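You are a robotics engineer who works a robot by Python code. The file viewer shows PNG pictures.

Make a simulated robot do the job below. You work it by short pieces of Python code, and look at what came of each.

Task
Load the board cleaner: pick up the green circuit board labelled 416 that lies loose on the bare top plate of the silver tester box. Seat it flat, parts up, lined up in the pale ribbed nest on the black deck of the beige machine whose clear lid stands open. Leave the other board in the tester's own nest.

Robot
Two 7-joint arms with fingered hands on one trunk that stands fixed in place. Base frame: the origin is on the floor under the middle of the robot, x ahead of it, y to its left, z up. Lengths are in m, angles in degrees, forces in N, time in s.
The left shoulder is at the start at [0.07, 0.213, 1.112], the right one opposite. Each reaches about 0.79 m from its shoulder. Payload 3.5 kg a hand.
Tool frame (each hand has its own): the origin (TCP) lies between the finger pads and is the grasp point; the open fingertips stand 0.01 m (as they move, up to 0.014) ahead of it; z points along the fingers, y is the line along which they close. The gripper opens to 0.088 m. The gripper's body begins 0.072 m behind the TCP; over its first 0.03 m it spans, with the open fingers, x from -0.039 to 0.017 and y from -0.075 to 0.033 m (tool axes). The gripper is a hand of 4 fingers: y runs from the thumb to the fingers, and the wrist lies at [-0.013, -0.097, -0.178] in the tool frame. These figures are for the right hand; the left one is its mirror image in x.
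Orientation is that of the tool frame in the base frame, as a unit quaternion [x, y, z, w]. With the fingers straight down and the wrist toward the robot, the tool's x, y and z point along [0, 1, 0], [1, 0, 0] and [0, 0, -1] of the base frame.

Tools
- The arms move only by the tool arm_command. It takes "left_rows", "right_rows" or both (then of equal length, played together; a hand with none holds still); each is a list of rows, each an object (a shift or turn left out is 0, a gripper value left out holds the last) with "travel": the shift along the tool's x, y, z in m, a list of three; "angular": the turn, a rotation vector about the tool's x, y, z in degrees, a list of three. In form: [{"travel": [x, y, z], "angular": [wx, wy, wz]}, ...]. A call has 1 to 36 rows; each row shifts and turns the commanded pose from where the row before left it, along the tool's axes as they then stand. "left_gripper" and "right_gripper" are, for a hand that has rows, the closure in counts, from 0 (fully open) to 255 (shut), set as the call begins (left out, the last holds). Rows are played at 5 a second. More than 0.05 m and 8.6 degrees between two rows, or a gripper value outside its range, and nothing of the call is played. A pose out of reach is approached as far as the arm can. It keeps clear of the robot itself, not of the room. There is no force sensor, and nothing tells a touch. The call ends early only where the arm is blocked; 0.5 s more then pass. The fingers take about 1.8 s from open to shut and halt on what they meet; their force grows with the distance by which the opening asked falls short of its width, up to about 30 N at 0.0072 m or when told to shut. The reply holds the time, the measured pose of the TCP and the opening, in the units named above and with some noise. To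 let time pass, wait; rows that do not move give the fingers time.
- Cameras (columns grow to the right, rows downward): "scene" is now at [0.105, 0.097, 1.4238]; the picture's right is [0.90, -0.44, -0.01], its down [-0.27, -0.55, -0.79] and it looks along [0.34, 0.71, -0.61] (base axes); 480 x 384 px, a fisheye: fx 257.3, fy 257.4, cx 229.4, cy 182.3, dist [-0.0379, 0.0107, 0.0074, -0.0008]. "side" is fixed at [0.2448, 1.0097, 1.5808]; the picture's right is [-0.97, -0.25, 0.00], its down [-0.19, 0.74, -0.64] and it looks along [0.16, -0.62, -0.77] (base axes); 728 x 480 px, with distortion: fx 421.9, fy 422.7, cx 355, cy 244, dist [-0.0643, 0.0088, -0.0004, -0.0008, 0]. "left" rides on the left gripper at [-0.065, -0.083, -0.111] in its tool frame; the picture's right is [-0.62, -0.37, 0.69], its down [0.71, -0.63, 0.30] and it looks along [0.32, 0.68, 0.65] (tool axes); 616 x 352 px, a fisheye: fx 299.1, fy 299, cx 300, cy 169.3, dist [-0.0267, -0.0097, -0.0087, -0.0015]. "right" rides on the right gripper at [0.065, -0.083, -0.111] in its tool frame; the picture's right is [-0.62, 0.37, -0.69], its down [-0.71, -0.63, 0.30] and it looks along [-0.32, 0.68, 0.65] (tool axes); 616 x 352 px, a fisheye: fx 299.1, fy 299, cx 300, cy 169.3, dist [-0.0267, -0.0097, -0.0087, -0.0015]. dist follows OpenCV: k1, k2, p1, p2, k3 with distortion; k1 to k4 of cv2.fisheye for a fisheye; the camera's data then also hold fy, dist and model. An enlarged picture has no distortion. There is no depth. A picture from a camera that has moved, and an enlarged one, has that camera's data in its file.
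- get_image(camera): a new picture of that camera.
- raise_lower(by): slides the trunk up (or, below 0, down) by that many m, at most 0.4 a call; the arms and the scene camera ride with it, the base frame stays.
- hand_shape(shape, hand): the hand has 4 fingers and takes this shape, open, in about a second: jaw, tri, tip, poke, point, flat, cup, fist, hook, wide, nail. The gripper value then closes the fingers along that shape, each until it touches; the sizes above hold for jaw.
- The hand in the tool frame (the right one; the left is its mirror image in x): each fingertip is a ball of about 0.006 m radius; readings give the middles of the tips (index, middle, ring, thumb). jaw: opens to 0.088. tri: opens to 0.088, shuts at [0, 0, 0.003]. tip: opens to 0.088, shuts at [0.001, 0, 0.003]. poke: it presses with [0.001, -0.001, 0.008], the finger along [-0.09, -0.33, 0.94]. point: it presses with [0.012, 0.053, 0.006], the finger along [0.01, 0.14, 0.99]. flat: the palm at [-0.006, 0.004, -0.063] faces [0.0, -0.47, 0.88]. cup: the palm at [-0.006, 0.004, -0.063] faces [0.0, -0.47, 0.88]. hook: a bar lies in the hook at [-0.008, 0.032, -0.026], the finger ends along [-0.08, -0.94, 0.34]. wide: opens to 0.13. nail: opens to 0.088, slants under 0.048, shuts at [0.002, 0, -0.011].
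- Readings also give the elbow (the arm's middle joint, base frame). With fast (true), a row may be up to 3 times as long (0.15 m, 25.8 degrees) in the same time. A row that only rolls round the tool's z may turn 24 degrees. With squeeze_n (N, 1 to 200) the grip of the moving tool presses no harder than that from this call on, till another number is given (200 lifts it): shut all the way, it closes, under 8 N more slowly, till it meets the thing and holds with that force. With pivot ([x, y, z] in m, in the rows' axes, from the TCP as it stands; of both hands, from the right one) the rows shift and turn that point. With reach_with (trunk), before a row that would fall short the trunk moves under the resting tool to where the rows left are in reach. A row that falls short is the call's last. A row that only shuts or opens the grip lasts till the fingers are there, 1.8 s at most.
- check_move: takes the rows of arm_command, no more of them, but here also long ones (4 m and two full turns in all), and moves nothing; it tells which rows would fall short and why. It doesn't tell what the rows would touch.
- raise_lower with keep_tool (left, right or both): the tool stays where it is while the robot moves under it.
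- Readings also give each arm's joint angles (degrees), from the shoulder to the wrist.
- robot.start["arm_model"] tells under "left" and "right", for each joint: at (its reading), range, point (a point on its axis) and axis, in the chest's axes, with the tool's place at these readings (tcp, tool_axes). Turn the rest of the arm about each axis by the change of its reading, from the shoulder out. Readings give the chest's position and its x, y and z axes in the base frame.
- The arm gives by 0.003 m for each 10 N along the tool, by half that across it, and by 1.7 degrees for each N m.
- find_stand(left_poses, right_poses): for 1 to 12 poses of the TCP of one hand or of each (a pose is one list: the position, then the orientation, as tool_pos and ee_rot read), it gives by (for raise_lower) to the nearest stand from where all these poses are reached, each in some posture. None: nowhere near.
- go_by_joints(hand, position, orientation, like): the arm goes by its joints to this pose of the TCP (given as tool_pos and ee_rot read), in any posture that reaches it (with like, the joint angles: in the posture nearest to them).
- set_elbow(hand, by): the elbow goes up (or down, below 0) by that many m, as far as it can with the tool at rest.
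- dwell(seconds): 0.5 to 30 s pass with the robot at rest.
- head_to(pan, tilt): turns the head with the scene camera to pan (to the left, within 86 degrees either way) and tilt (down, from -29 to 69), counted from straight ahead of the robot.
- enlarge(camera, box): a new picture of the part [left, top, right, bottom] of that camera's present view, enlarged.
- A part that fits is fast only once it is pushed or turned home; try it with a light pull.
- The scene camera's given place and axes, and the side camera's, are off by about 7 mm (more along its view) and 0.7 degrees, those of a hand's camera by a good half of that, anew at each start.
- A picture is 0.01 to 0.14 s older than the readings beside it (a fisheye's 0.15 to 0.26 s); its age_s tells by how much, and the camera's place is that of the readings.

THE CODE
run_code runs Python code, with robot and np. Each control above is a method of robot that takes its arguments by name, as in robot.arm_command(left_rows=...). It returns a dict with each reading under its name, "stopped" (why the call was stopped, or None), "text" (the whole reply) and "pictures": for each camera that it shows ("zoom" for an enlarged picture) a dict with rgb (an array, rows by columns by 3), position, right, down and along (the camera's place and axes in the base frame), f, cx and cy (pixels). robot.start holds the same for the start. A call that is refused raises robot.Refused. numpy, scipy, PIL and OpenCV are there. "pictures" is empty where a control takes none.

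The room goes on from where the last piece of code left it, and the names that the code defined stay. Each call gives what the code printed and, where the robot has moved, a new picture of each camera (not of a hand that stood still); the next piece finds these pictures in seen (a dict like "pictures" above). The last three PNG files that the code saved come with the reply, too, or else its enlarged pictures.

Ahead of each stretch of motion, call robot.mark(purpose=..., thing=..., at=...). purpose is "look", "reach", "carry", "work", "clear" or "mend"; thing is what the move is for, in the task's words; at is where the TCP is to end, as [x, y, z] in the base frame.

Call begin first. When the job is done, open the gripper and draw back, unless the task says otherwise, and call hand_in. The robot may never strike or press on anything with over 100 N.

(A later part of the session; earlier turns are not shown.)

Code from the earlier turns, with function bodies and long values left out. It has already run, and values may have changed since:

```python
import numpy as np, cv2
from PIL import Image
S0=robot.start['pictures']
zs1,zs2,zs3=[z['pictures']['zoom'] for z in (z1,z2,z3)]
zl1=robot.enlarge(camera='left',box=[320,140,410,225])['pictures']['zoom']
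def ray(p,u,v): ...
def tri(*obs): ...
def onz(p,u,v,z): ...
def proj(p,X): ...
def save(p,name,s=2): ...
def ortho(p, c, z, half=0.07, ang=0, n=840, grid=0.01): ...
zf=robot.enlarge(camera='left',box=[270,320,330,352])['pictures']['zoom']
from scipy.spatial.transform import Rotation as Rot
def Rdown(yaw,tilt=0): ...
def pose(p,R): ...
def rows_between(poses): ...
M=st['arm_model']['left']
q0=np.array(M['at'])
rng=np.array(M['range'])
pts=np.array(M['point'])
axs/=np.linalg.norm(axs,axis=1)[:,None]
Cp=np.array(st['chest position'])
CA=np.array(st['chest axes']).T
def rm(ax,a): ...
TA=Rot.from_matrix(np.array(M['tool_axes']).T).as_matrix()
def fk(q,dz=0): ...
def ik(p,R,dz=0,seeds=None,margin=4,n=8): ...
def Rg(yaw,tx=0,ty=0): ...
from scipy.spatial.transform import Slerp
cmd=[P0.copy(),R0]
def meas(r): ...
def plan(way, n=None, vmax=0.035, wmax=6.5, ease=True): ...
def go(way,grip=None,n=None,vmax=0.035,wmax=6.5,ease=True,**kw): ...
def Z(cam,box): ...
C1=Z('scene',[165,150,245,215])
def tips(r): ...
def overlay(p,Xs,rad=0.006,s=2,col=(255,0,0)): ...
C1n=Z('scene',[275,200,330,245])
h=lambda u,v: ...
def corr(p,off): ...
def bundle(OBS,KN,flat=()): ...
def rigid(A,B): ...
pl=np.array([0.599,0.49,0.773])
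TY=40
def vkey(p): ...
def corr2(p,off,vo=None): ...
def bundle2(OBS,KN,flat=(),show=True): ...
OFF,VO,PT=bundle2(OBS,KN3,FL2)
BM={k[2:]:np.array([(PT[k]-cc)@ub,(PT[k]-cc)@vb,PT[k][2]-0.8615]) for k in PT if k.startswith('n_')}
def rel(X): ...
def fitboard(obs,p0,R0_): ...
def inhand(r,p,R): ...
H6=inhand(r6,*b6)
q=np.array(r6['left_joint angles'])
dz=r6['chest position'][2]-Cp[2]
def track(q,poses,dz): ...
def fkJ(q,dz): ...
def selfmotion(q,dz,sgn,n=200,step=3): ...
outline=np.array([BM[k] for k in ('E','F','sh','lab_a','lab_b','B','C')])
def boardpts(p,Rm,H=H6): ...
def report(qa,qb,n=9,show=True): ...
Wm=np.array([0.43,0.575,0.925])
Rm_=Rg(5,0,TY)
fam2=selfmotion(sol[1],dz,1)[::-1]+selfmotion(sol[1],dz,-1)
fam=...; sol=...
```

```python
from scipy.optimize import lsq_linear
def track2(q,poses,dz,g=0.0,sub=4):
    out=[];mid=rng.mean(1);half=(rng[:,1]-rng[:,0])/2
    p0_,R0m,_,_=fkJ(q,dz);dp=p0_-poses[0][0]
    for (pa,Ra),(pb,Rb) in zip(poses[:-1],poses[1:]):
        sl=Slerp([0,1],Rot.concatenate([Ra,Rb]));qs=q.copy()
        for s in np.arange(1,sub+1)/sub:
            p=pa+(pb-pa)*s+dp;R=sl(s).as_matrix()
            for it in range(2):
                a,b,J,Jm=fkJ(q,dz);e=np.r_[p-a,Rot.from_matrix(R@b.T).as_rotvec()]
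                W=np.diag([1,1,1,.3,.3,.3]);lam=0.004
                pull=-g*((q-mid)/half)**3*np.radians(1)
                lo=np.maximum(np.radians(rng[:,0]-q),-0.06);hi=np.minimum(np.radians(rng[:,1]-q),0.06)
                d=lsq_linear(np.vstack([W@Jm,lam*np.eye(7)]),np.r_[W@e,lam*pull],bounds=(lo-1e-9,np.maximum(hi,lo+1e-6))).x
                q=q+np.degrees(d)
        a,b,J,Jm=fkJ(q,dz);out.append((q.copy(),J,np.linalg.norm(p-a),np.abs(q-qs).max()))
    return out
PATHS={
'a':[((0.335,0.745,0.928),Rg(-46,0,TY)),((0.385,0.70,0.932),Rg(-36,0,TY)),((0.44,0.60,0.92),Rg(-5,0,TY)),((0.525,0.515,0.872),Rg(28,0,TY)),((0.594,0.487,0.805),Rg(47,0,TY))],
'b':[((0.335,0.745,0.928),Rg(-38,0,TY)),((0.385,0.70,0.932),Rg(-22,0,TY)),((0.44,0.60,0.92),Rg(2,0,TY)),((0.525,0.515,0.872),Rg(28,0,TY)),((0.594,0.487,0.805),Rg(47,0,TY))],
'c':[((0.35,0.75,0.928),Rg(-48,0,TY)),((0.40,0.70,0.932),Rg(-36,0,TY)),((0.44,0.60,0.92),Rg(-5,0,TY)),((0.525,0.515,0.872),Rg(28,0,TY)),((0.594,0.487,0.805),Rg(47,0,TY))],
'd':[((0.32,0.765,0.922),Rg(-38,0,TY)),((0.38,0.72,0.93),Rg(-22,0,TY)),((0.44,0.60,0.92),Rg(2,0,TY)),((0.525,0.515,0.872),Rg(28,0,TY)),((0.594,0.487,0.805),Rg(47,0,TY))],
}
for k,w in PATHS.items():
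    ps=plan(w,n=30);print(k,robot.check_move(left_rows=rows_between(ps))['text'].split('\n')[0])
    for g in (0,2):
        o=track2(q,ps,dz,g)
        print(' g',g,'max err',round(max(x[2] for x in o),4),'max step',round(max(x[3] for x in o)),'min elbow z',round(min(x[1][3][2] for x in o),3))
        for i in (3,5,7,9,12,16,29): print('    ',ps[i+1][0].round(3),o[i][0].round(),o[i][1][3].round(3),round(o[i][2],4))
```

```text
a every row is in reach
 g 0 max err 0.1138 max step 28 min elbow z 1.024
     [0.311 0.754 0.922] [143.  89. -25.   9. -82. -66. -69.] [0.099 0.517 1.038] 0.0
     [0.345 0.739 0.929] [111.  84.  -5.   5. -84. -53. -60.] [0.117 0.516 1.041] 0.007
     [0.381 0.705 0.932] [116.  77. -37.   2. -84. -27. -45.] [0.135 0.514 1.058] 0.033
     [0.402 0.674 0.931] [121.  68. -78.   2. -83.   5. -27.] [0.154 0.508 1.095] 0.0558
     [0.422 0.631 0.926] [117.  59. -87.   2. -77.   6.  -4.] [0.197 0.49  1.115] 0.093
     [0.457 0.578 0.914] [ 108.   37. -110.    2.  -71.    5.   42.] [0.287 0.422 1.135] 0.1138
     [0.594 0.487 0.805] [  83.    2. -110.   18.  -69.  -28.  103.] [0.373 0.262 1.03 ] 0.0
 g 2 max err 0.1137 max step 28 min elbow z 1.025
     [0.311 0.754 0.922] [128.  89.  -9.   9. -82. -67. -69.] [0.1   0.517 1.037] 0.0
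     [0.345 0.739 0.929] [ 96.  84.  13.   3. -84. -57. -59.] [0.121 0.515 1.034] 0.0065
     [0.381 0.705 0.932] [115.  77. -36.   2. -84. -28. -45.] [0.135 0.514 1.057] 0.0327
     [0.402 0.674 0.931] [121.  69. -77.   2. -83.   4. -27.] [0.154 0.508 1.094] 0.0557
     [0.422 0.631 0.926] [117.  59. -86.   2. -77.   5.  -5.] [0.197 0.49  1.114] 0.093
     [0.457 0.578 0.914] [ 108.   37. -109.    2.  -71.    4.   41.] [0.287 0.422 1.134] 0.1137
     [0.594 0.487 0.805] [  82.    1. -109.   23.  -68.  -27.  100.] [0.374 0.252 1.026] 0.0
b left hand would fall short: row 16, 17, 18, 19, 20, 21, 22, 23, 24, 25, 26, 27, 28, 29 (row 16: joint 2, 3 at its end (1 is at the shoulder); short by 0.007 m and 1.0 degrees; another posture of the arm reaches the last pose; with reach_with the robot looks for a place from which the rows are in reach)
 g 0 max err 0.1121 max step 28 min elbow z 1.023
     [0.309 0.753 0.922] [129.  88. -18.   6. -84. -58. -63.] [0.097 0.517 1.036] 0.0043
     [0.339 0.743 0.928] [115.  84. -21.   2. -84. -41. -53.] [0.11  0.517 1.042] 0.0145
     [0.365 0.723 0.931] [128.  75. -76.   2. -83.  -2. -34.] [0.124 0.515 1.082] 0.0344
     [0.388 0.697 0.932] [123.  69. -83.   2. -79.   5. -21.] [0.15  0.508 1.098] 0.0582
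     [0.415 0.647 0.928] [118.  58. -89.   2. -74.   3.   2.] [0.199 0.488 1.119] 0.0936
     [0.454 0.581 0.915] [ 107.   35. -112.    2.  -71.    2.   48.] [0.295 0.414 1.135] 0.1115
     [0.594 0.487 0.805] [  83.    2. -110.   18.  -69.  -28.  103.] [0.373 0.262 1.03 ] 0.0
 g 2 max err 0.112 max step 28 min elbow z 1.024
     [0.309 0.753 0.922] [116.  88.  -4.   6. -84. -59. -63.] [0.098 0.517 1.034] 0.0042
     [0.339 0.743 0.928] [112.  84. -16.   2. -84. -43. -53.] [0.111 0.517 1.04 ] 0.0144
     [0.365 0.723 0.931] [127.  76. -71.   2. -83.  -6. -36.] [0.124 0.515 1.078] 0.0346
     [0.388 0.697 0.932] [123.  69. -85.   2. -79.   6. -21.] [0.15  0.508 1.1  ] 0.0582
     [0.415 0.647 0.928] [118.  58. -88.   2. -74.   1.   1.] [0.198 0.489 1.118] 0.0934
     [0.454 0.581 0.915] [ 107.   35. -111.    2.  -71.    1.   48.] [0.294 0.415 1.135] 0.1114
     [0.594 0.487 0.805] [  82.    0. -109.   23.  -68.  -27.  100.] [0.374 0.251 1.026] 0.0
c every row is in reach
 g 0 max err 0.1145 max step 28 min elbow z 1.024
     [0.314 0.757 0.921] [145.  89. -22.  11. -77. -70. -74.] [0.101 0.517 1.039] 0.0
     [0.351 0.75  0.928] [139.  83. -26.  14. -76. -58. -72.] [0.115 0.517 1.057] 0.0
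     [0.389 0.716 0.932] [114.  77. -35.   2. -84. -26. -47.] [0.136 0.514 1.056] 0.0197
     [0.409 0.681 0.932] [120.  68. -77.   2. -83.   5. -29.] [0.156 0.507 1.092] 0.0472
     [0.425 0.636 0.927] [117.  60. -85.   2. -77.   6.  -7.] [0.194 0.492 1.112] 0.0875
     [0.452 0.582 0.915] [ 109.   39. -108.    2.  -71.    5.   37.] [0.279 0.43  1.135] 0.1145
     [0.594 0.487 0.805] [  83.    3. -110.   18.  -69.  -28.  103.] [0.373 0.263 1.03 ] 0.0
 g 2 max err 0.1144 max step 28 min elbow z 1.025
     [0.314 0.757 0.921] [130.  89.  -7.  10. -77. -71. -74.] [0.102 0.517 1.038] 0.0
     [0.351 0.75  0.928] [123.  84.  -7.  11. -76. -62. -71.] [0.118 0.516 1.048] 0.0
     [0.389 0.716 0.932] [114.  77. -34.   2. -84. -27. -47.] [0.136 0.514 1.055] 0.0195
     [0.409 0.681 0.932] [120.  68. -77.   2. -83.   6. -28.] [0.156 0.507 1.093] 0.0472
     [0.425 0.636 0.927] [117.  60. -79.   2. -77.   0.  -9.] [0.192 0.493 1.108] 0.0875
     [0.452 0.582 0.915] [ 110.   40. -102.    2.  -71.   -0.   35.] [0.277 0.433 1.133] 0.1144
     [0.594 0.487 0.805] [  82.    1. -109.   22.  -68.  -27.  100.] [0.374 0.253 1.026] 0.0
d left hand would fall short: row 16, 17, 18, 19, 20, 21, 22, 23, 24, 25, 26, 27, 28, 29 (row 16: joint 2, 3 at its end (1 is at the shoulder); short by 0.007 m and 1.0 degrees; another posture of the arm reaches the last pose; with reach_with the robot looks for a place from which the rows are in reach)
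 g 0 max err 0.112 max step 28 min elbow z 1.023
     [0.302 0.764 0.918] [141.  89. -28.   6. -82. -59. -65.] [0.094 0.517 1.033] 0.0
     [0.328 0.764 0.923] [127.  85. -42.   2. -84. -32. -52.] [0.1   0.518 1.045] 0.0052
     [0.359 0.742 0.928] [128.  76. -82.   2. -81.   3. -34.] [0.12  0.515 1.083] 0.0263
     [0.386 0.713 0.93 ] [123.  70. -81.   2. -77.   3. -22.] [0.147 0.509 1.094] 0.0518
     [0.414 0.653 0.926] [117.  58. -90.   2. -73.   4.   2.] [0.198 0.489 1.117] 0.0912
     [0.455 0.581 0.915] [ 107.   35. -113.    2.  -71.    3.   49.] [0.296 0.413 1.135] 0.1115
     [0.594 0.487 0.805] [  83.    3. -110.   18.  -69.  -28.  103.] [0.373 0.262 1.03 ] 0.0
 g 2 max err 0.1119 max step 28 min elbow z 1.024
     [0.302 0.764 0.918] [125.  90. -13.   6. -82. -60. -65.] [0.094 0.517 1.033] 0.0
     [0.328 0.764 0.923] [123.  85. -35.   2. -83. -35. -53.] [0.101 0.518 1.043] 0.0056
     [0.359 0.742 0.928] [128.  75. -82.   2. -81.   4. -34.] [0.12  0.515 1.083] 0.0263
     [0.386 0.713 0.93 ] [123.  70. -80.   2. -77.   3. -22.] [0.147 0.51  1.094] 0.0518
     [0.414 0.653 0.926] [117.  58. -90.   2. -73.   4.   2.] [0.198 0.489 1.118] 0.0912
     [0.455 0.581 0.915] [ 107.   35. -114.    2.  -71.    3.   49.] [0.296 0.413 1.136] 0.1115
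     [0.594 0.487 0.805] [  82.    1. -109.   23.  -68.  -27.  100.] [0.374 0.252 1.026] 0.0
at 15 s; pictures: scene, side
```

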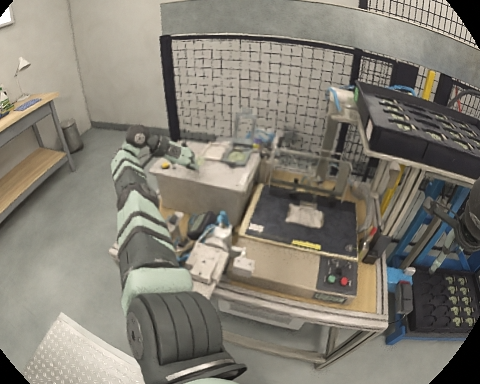

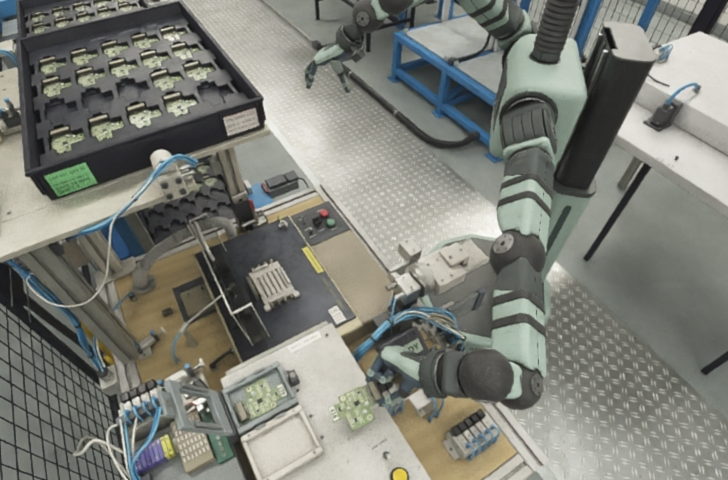

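```python
for W1,yw in (((0.35,0.752,0.93),-48),((0.36,0.752,0.93),-48),((0.345,0.758,0.93),-48)):
    ps=plan([(W1,Rg(yw,0,TY))],n=8);o=track2(q,ps,dz,0)
    print(W1,robot.check_move(left_rows=rows_between(ps))['text'].split('\n')[0],[tuple(x[0].round().astype(int).tolist()) for x in o[1::2]],round(max(x[2] for x in o),4))
    print(boardpts(np.array(W1),Rg(yw,0,TY).as_matrix()).round(3).tolist())
    for sg in (1,-1):
        oo=selfmotion(o[-1][0],dz,sg)
        for qq,e in oo[::7]+oo[-1:]: print('   ',sg,qq.round(),e.round(3))
```

```text
(0.35, 0.752, 0.93) every row is in reach [(148, 91, -20, 9, -78, -76, -74), (145, 88, -23, 11, -78, -69, -73), (142, 85, -25, 13, -76, -64, -73), (141, 84, -25, 15, -74, -61, -74)] 0.0
[[0.334, 0.763, 0.922], [0.357, 0.735, 0.922], [0.409, 0.776, 0.917], [0.419, 0.797, 0.915], [0.404, 0.815, 0.915], [0.371, 0.821, 0.917], [0.341, 0.795, 0.92]]
    1 [142.  83. -27.  15. -74. -61. -74.] [0.114 0.517 1.058]
    1 [155.  82. -43.  19. -73. -57. -75.] [0.11  0.517 1.07 ]
    1 [166.  78. -57.  27. -71. -53. -79.] [0.105 0.516 1.089]
    1 [170.  76. -62.  31. -68. -52. -83.] [0.103 0.515 1.1  ]
    -1 [139.  84. -23.  14. -74. -62. -74.] [0.115 0.517 1.056]
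    -1 [126.  84.  -7.  12. -74. -65. -73.] [0.118 0.516 1.049]
    -1 [112.  85.   9.  10. -74. -67. -73.] [0.122 0.515 1.043]
    -1 [ 99.  84.  25.   8. -74. -70. -73.] [0.125 0.515 1.038]
    -1 [ 86.  84.  41.   5. -73. -74. -73.] [0.13  0.513 1.032]
    -1 [ 74.  82.  57.   2. -72. -78. -74.] [0.138 0.511 1.025]
    -1 [ 74.  82.  57.   2. -72. -78. -74.] [0.138 0.511 1.025]
(0.36, 0.752, 0.93) every row is in reach [(148, 91, -20, 9, -78, -75, -74), (144, 88, -24, 12, -77, -67, -74), (141, 84, -25, 14, -74, -62, -74), (140, 82, -25, 16, -72, -60, -75)] 0.0
[[0.344, 0.763, 0.922], [0.367, 0.735, 0.922], [0.419, 0.776, 0.917], [0.429, 0.797, 0.915], [0.414, 0.815, 0.915], [0.381, 0.821, 0.917], [0.351, 0.795, 0.92]]
    1 [142.  82. -27.  17. -72. -59. -76.] [0.118 0.516 1.063]
    1 [154.  80. -43.  22. -71. -56. -78.] [0.114 0.517 1.076]
    1 [165.  77. -55.  30. -66. -53. -83.] [0.108 0.515 1.097]
    1 [171.  75. -60.  36. -61. -52. -88.] [0.104 0.514 1.11 ]
    -1 [138.  83. -23.  16. -72. -60. -75.] [0.119 0.516 1.06 ]
    -1 [125.  83.  -7.  13. -72. -64. -75.] [0.123 0.516 1.052]
    -1 [112.  84.   9.  10. -72. -67. -74.] [0.126 0.515 1.045]
    -1 [ 99.  83.  25.   8. -72. -70. -74.] [0.131 0.514 1.039]
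    -1 [ 86.  82.  41.   5. -71. -74. -75.] [0.137 0.512 1.032]
    -1 [ 76.  81.  55.   2. -70. -78. -76.] [0.144 0.51  1.025]
(0.345, 0.758, 0.93) every row is in reach [(148, 92, -19, 9, -78, -76, -75), (146, 89, -22, 11, -75, -71, -75), (144, 86, -23, 13, -72, -67, -77), (143, 84, -23, 15, -70, -66, -78)] 0.0
[[0.329, 0.769, 0.922], [0.352, 0.741, 0.922], [0.404, 0.782, 0.917], [0.414, 0.803, 0.915], [0.399, 0.821, 0.915], [0.366, 0.827, 0.917], [0.336, 0.801, 0.92]]
    1 [145.  84. -25.  15. -70. -65. -78.] [0.112 0.517 1.057]
    1 [158.  83. -41.  19. -69. -62. -79.] [0.108 0.517 1.066]
    1 [170.  80. -56.  25. -67. -58. -83.] [0.102 0.517 1.082]
    1 [171.  79. -57.  27. -66. -58. -84.] [0.101 0.517 1.086]
    -1 [141.  85. -21.  15. -70. -66. -78.] [0.113 0.517 1.055]
    -1 [128.  85.  -5.  12. -70. -69. -78.] [0.116 0.516 1.049]
    -1 [114.  85.  11.  10. -70. -71. -77.] [0.12  0.516 1.044]
    -1 [101.  85.  26.   8. -70. -73. -77.] [0.123 0.515 1.039]
    -1 [ 87.  84.  42.   6. -69. -76. -78.] [0.128 0.514 1.034]
    -1 [ 75.  83.  58.   3. -68. -80. -78.] [0.136 0.512 1.027]
    -1 [ 72.  82.  63.   1. -68. -82. -79.] [0.139 0.511 1.025]
at 15 s; pictures: scene, side
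```

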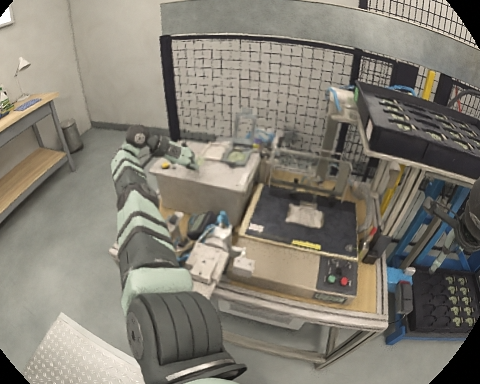

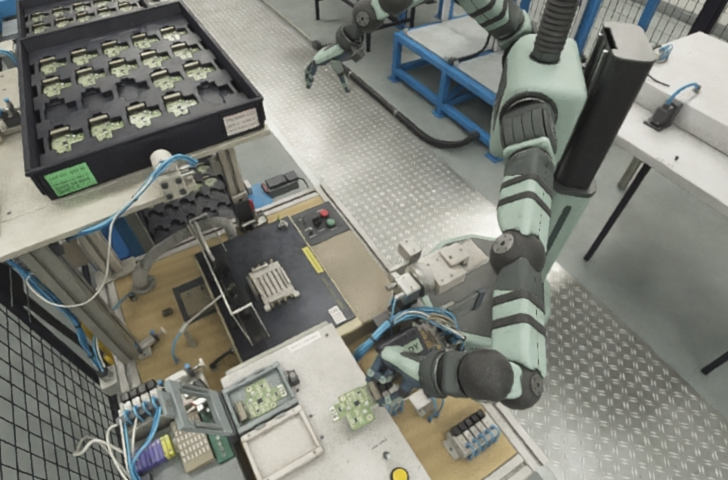

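```python
W1=np.array([0.362,0.751,0.932])
robot.mark(purpose='carry',thing='green circuit board 416',at=[0.599,0.49,0.775])
r7=go([(W1,Rg(-48,0,TY))],n=7);print(r7['left_joint angles'],r7['left_elbow'])
if r7['left_joint angles'][3]<28:
    r7=robot.set_elbow(hand='left',by=float(np.clip(1.108-r7['left_elbow'][2],0.01,0.06)));print(r7['text'])
q=np.array(r7['left_joint angles']);dz=r7['chest position'][2]-Cp[2]
WAY=[((0.40,0.69,0.932),Rg(-32,0,TY)),((0.445,0.595,0.92),Rg(-2,0,TY)),((0.525,0.515,0.872),Rg(28,0,TY)),((0.592,0.487,0.808),Rg(47,0,TY))]
ps=plan(WAY,n=26);print(robot.check_move(left_rows=rows_between(ps))['text'].split('\n')[0])
o=track2(q,ps,dz,1)
for i in range(1,26,2): print('    ',ps[i+1][0].round(3),o[i][0].round(),o[i][1][3].round(3),o[i][1][5].round(3),round(o[i][2],4))
L8=Z('left',[270,175,400,325])
```

```text
rows 7 stopped None pos [0.3606 0.7466 0.9331] err mm [-1.4 -4.4  1.1] rot err [-0.44 -0.21  0.12] w 0.0314
[140.1, 82.3, -25.1, 16.2, -72.4, -60.3, -74.6] [0.107, 0.5065, 1.0682]
clock: 19.0
left_tool_pos: [0.361, 0.7467, 0.9326]
left_ee_rot: [0.879, 0.334, 0.318, -0.121]
left_width: 0.0306
left_shape: tip
left_fingertips: [[-0.0002, 0.0199, 0.0031], [0.0075, -0.0017, -0.0489], [0.021, -0.0036, -0.0553], [0.0006, -0.0219, 0.0014]]
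left_joint angles: [170.9, 73.9, -60.2, 36.3, -62.0, -51.8, -88.0]
left_elbow: [0.0918, 0.5031, 1.1156]
right_tool_pos: [0.5558, 0.0924, 1.0363]
right_ee_rot: [0.705, 0.71, 0.002, 0.003]
right_width: 0.0877
right_shape: jaw
right_fingertips: [[0.005, 0.0491, 0.0022], [-0.009, 0.049, 0.0034], [-0.0223, 0.0504, -0.0001], [0.0, -0.0505, 0.0011]]
right_joint angles: [134.3, -12.0, 67.9, 64.5, 70.4, -15.8, -11.9]
right_elbow: [0.2804, -0.1273, 1.2524]
trunk travel left (down, up): [-0.624, 0.216]
chest position: [0.0092, 0.0115, 1.066]
chest axes: [[1.0, 0.0, -0.0098], [-0.0001, 0.9999, -0.0105], [0.0098, 0.0105, 0.9999]]
head pan, tilt: [64.2, 37.2]
every row is in reach
     [0.367 0.744 0.932] [165.  69. -66.  42. -67. -40. -84.] [0.114 0.508 1.133] [0.224 0.737 1.076] 0.0
     [0.38  0.723 0.932] [157.  57. -71.  60. -66. -22. -85.] [0.145 0.485 1.183] [0.238 0.703 1.076] 0.0
     [0.399 0.692 0.932] [152.  43. -71.  80. -61.  -7. -85.] [0.183 0.446 1.227] [0.261 0.651 1.076] 0.0
     [0.414 0.661 0.931] [149.  32. -68.  94. -53.   4. -80.] [0.215 0.404 1.253] [0.283 0.598 1.074] 0.0
     [0.426 0.631 0.927] [145.  22. -64. 105. -45.  14. -71.] [0.244 0.36  1.266] [0.306 0.549 1.071] 0.0
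     [0.439 0.604 0.922] [141.  12. -59. 111. -34.  20. -55.] [0.273 0.311 1.269] [0.334 0.504 1.066] 0.0
     [0.458 0.577 0.915] [136.   3. -53. 112. -20.  20. -35.] [0.298 0.261 1.259] [0.369 0.461 1.058] 0.0
     [0.481 0.551 0.902] [131.  -5. -45. 110.  -6.  14. -15.] [0.318 0.22  1.239] [0.411 0.422 1.045] 0.0
     [0.508 0.527 0.884] [126.  -9. -39. 103.   5.   3.  -1.] [0.333 0.197 1.215] [0.458 0.389 1.028] 0.0
     [0.536 0.509 0.863] [120.  -9. -34.  91.  14. -11.   8.] [0.349 0.193 1.185] [0.508 0.364 1.007] 0.0
     [0.566 0.495 0.835] [111.  -7. -32.  75.  22. -25.  13.] [0.366 0.2   1.14 ] [0.558 0.348 0.979] 0.0
     [0.585 0.489 0.815] [103.  -5. -32.  60.  26. -36.  14.] [0.375 0.21  1.1  ] [0.591 0.342 0.959] 0.0
     [0.592 0.487 0.808] [100.  -4. -32.  54.  27. -40.  14.] [0.377 0.215 1.083] [0.602 0.34  0.952] 0.0
at 19 s; pictures: scene, left, side, 110_zoom.png
```

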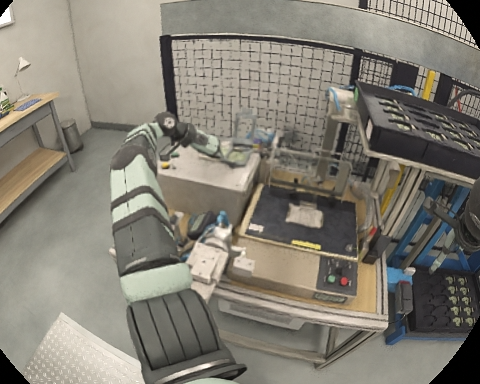

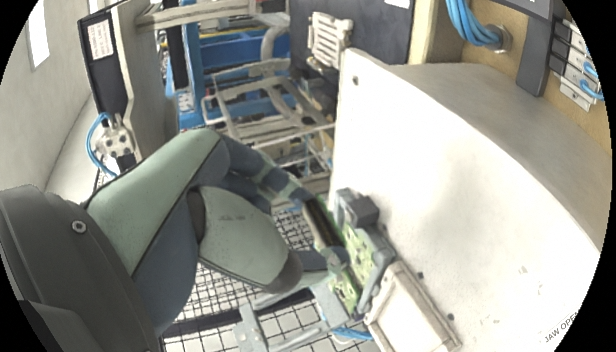

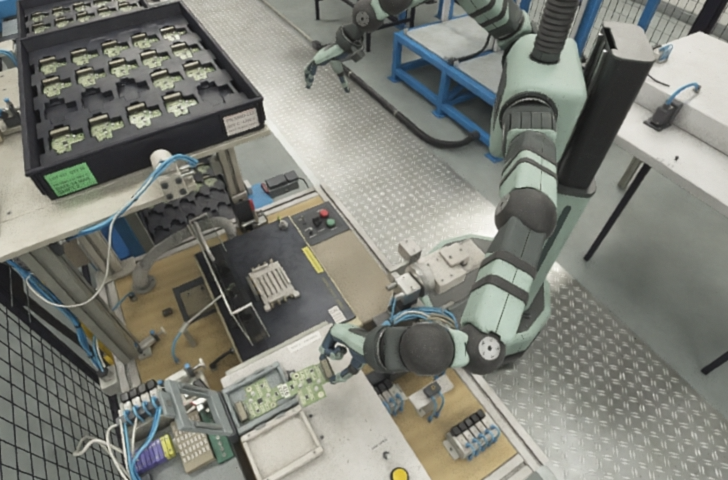

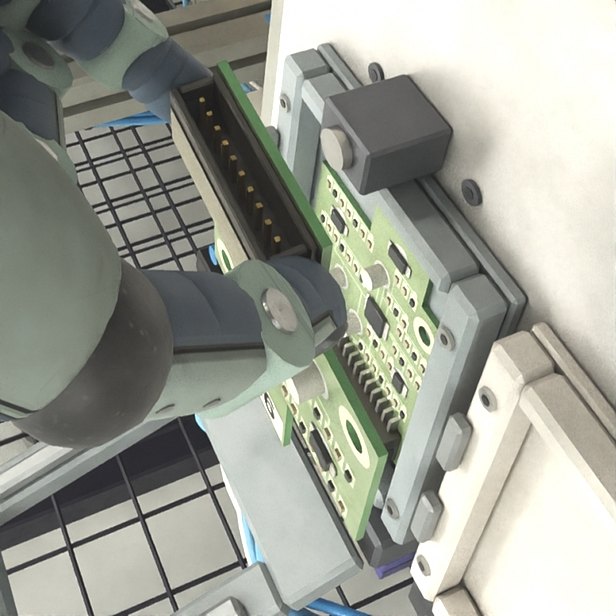

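```python
L8n=Z('left',[295,0,365,75]);L8n['cam']='left';L8['cam']='left'
NZ=0.765
nc=(0.573,0.513)
a=ortho(corr2(zs2,OFF,VO),nc,NZ,ang=45);b=ortho(corr2(zl1,OFF,VO),nc,NZ,ang=45)
c=ortho(corr(L8n,OFF),nc,NZ,ang=45);d=ortho(corr2(C1n,OFF,VO),nc,NZ,ang=45)
Image.fromarray(np.hstack([a,b])).save('o1.png');Image.fromarray(np.hstack([c,d])).save('o2.png')
```

```text
at 19 s; pictures: o1.png, o2.png
```

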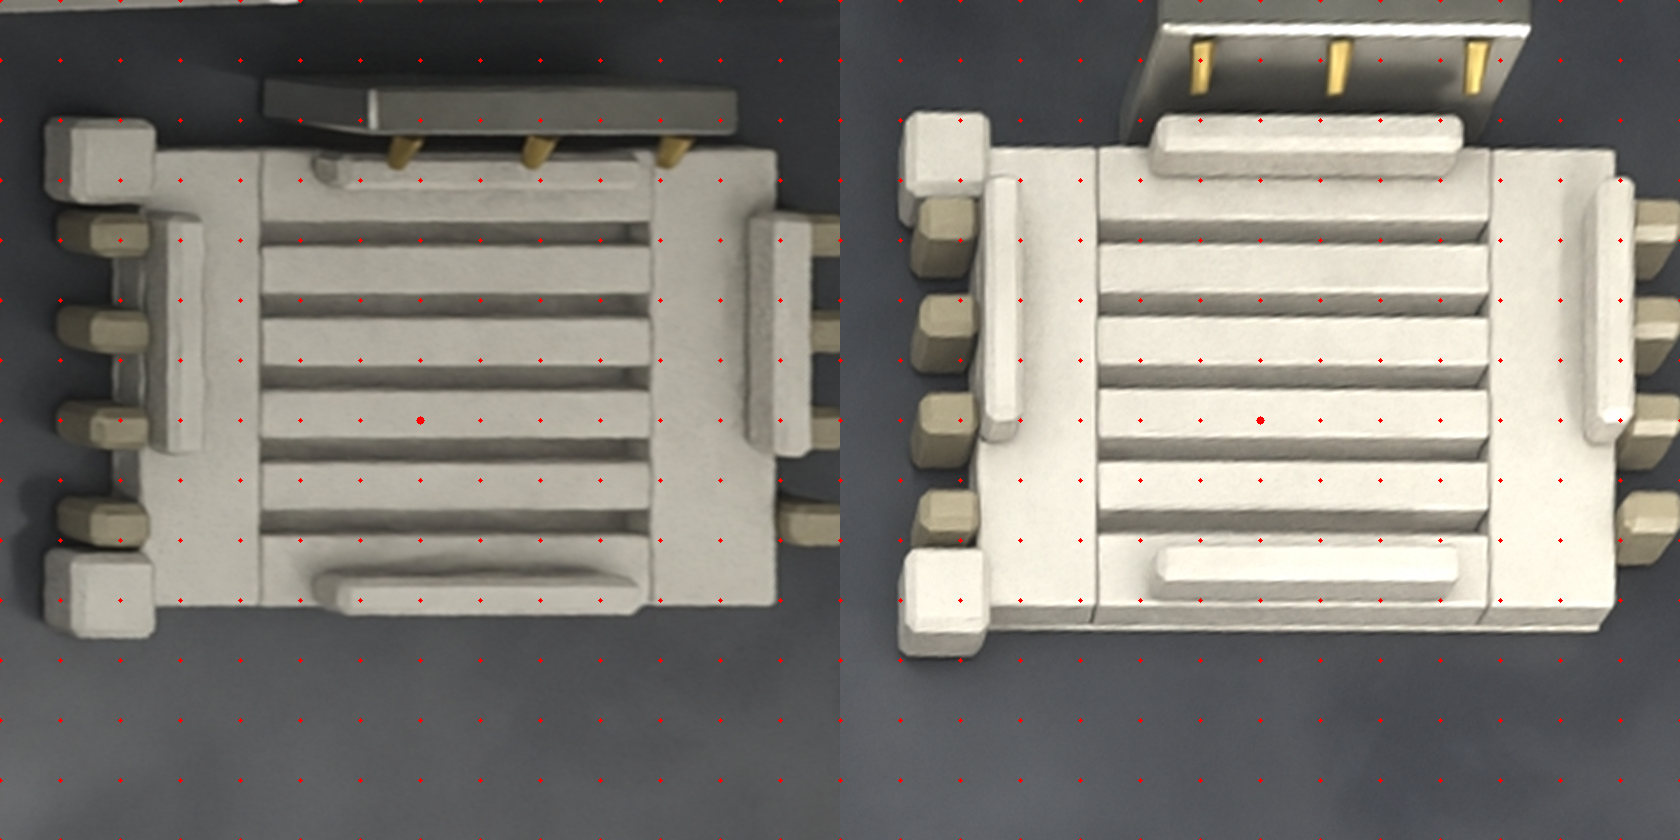

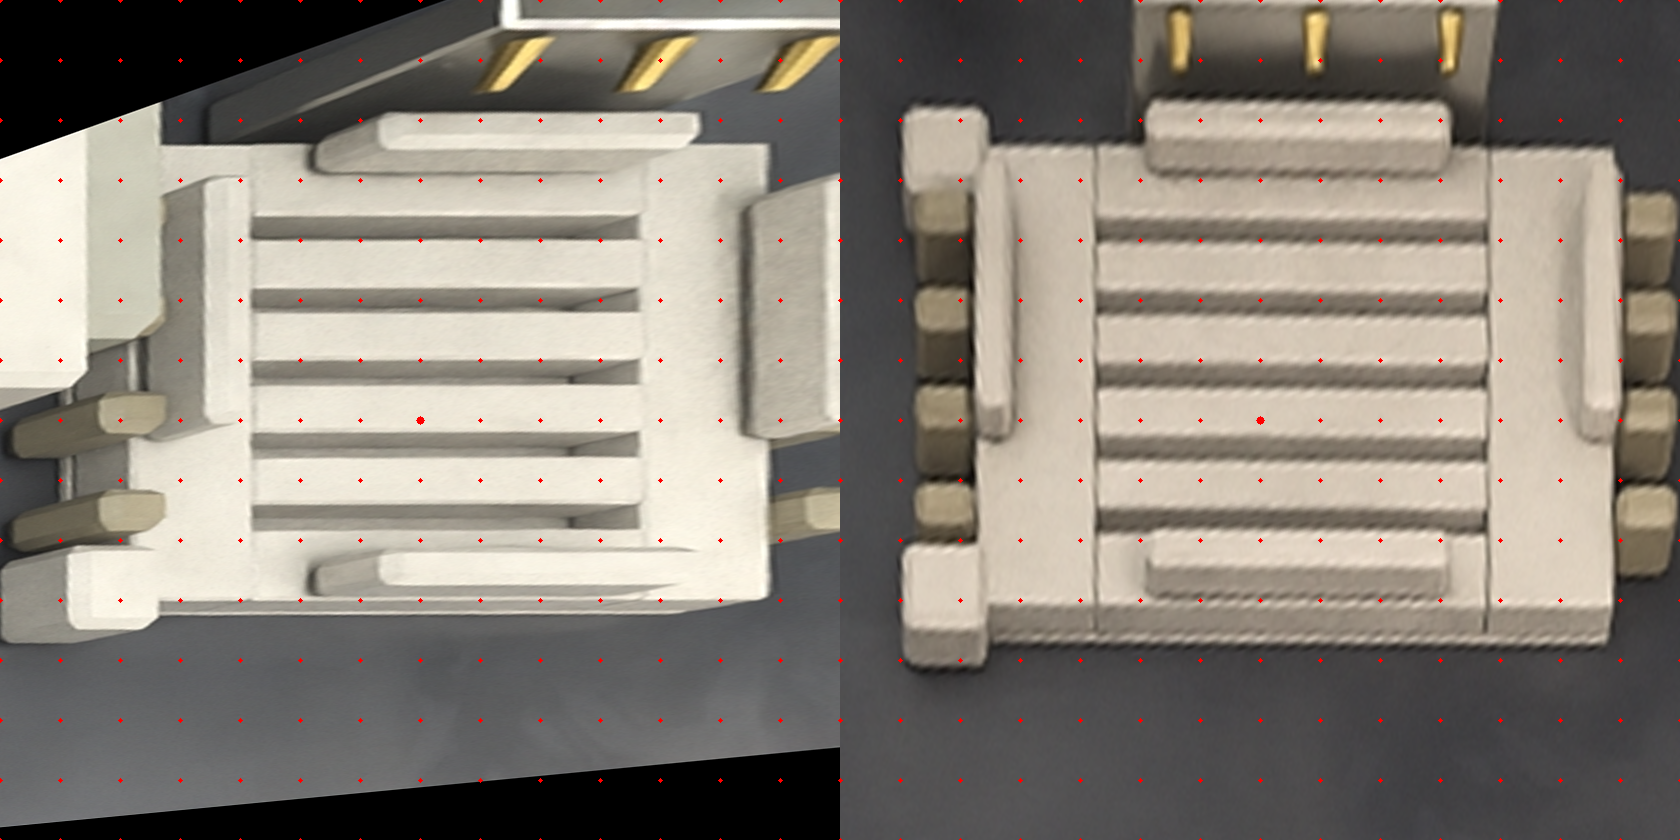

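```python
cmd[0],cmd[1]=meas(r7)
un=np.array([-1,1,0])/np.sqrt(2);vn=np.array([-1,-1,0])/np.sqrt(2)
NC=np.array([0.573,0.513,0.765])-0.0059*un-0.0072*vn
BO=NC-0.03745*un-0.0086*vn+[0,0,0.0016]
Rq=Rg(135-88.2,0,TY)
TG=BO-Rq.apply(H6[0]);print(NC,BO,TG,(Rq*H6[1]).as_euler('ZYX',degrees=True))
hov=TG+[0,0,0.034]+0.004*vn
WAY=[((0.395,0.688,0.932),Rg(-32,0,TY)),((0.44,0.592,0.92),Rg(-2,0,TY)),((0.53,0.512,0.87),Rg(29,0,TY)),(hov,Rq)]
ps=plan(WAY,n=26)
c=robot.check_move(left_rows=rows_between(ps+[(TG,Rq),(TG+[0.006,0.002,-0.003],Rq)]));print(c['text'])
o=track2(q,ps+[(TG,Rq)],dz,1)
for i in (15,18,21,23,25,26): print(o[i][0].round(),o[i][1][3].round(3),o[i][1][4].round(3),o[i][1][5].round(3),round(o[i][2],4))
print(max(np.linalg.norm(x['travel']) for x in rows_between(ps)),max(np.linalg.norm(x['angular']) for x in rows_between(ps)))
if 'every row is in reach' in c['text']:
    robot.mark(purpose='carry',thing='green circuit board 416',at=[float(v) for v in TG])
    r8=go(WAY,n=26);print(r8['text'])
    L9=Z('left',[270,175,420,345]);D9=Z('side',[230,240,320,325]);C7=Z('scene',[275,185,335,240])
```

```text
[0.5823 0.5139 0.765 ] [0.6148 0.4935 0.7666] [0.6165 0.4938 0.7755] [134.9348   4.212   -0.056 ]
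left hand would fall short: row 28 (row 28: the arm is stretched; short by 0.008 m and 0.0 degrees; the last pose is in reach with the trunk moved by -0.05 m; with reach_with the robot looks for a place from which the rows are in reach)
left fingertips at the last pose, as now bent (base frame): [[0.638, 0.517, 0.77], [0.643, 0.481, 0.814], [0.637, 0.484, 0.828], [0.61, 0.485, 0.771]]
[131.  -5. -45. 110.  -5.  14. -14.] [0.32  0.217 1.236] [0.395 0.374 1.096] [0.413 0.42  1.043] 0.0
[122.  -9. -36.  95.  11.  -6.   5.] [0.344 0.194 1.195] [0.464 0.323 1.056] [0.491 0.375 1.015] 0.0
[108.  -6. -33.  68.  21. -29.  12.] [0.37  0.208 1.126] [0.534 0.301 1.006] [0.575 0.354 0.978] 0.0
[ 98.  -3. -35.  49.  24. -42.  13.] [0.377 0.224 1.076] [0.563 0.299 0.977] [0.612 0.349 0.959] 0.0
[ 94.  -1. -37.  40.  25. -48.  14.] [0.377 0.234 1.053] [0.572 0.3   0.966] [0.625 0.348 0.953] 0.0
[ 86.   2. -38.  30.  23. -51.  16.] [0.373 0.248 1.015] [0.572 0.307 0.932] [0.627 0.351 0.919] 0.0
0.023863475174319228 4.659167357219595
at 19 s; pictures: scene, side
```

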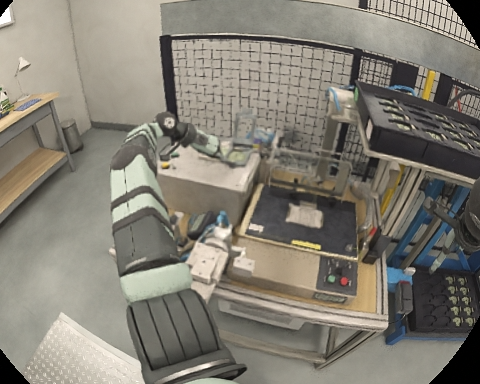

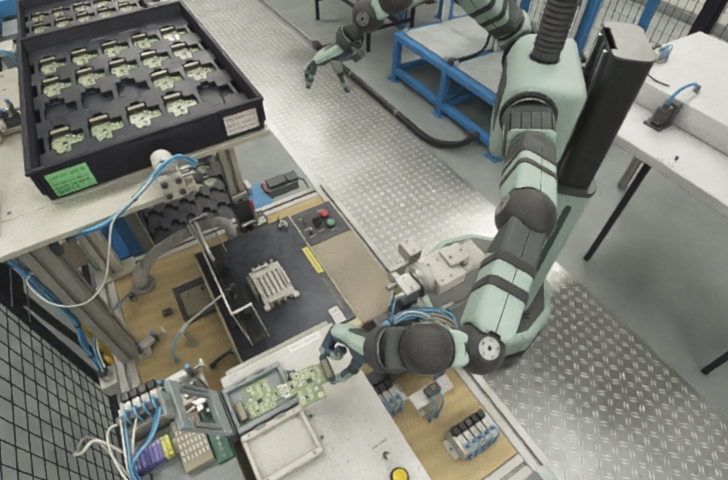

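```python
WAY=[((0.395,0.688,0.932),Rg(-32,0,TY)),((0.44,0.592,0.922),Rg(-2,0,TY)),((0.528,0.508,0.897),Rg(30,0,TY))]
ps=plan(WAY,n=19)
c=robot.check_move(left_rows=rows_between(ps));print(c['text'].split('\n')[0])
if 'every row is in reach' in c['text']:
    robot.mark(purpose='carry',thing='green circuit board 416',at=[float(v) for v in TG])
    r8=go(WAY,n=19);print(r8['left_joint angles'],r8['left_elbow'])
    if r8['stopped'] is None and r8['left_width']>0.025 and r8['left_elbow'][2]>1.05:
        r8=robot.raise_lower(by=-0.05);print(r8['text'])
        cmd[0],cmd[1]=meas(r8)
        ps=plan([(hov,Rq)],n=9)
        print(robot.check_move(left_rows=rows_between(ps+[(TG,Rq),(TG+[0.006,0.002,-0.003],Rq)]))['text'])
    L9=Z('left',[270,175,400,325])
```

```text
every row is in reach
rows 19 stopped None pos [0.5315 0.5096 0.8974] err mm [3.5 1.6 0.4] rot err [ 0.4   0.13 -0.5 ] w 0.0287
[126.4, -7.4, -32.7, 93.0, 15.9, -11.1, 2.1] [0.3244, 0.1876, 1.2166]
clock: 24.4
left_tool_pos: [0.5314, 0.509, 0.848]
left_ee_rot: [0.467, 0.815, 0.17, -0.299]
left_width: 0.0283
left_shape: tip
left_fingertips: [[-0.0002, 0.0199, 0.0031], [0.0075, -0.0017, -0.0489], [0.0213, -0.0034, -0.056], [0.0009, -0.022, 0.002]]
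left_joint angles: [126.3, -7.1, -32.3, 93.0, 16.3, -10.9, 1.9]
left_elbow: [0.3207, 0.1918, 1.1681]
right_tool_pos: [0.5568, 0.092, 0.9872]
right_ee_rot: [0.705, 0.71, 0.002, 0.003]
right_width: 0.0877
right_shape: jaw
right_fingertips: [[0.005, 0.0491, 0.0022], [-0.009, 0.049, 0.0034], [-0.0223, 0.0504, -0.0001], [0.0, -0.0505, 0.0011]]
right_joint angles: [134.5, -12.4, 68.0, 64.2, 70.7, -15.9, -11.9]
right_elbow: [0.2786, -0.1249, 1.203]
trunk travel left (down, up): [-0.574, 0.266]
chest position: [0.0109, 0.0089, 1.0147]
chest axes: [[0.9999, -0.0001, -0.0106], [0.0, 1.0, -0.0086], [0.0106, 0.0086, 0.9999]]
head pan, tilt: [64.2, 37.2]
every row is in reach
left fingertips at the last pose, as now bent (base frame): [[0.635, 0.514, 0.77], [0.64, 0.479, 0.814], [0.635, 0.482, 0.829], [0.607, 0.484, 0.771]]
at 24 s; pictures: scene, right, left, side, 119_zoom.png
```

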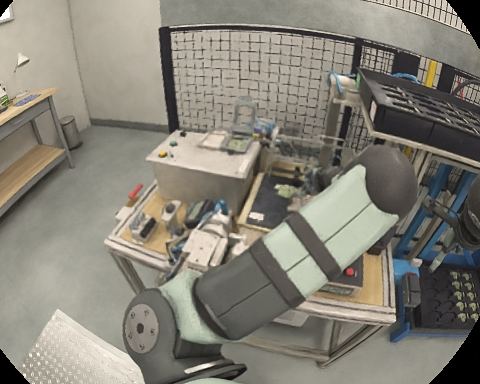

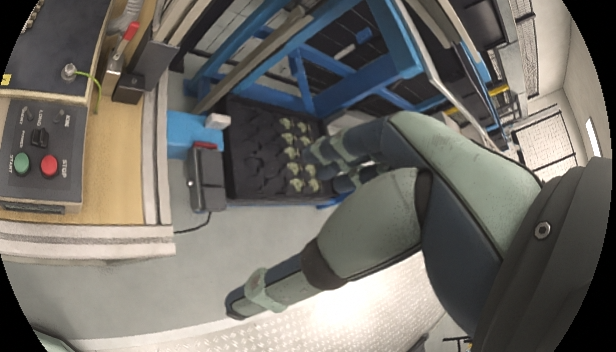

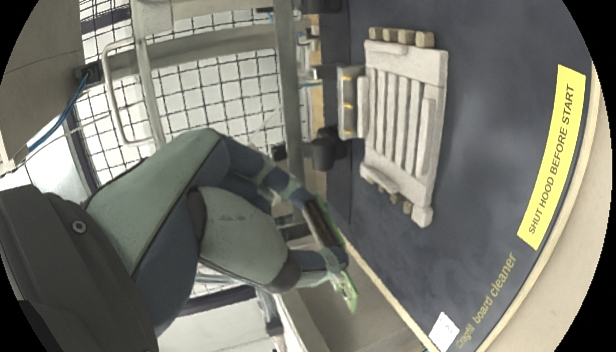

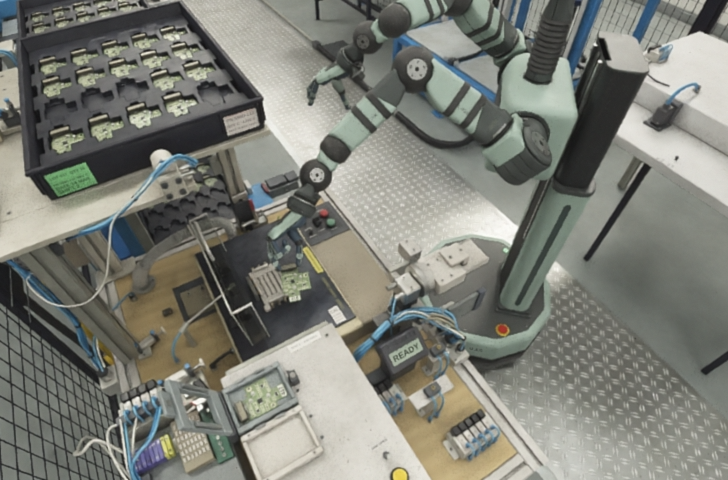

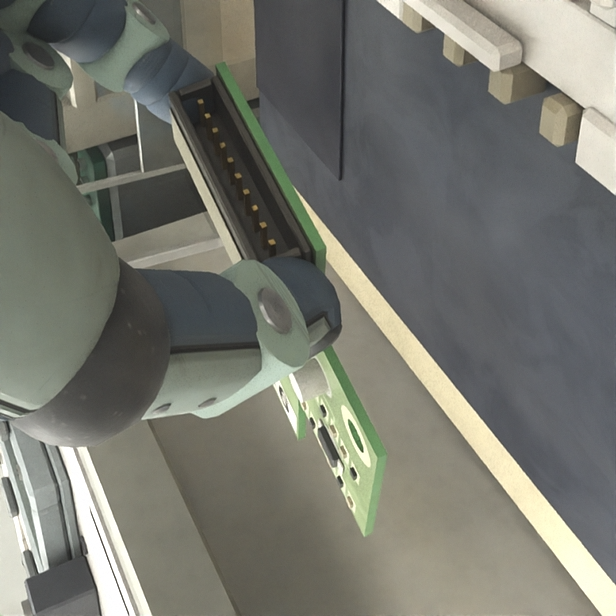

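```python
L9['cam']='left'
L9n=Z('left',[330,20,460,235]);L9n['cam']='left'
D9=Z('side',[240,240,325,320]);D9['cam']='side'
a=ortho(corr(L9n,OFF),NC,0.765,ang=45);Image.fromarray(a).save('o1.png')
save(D9,'d.png');save(L9,'e.png')
```

```text
at 24 s; pictures: o1.png, d.png, e.png
```

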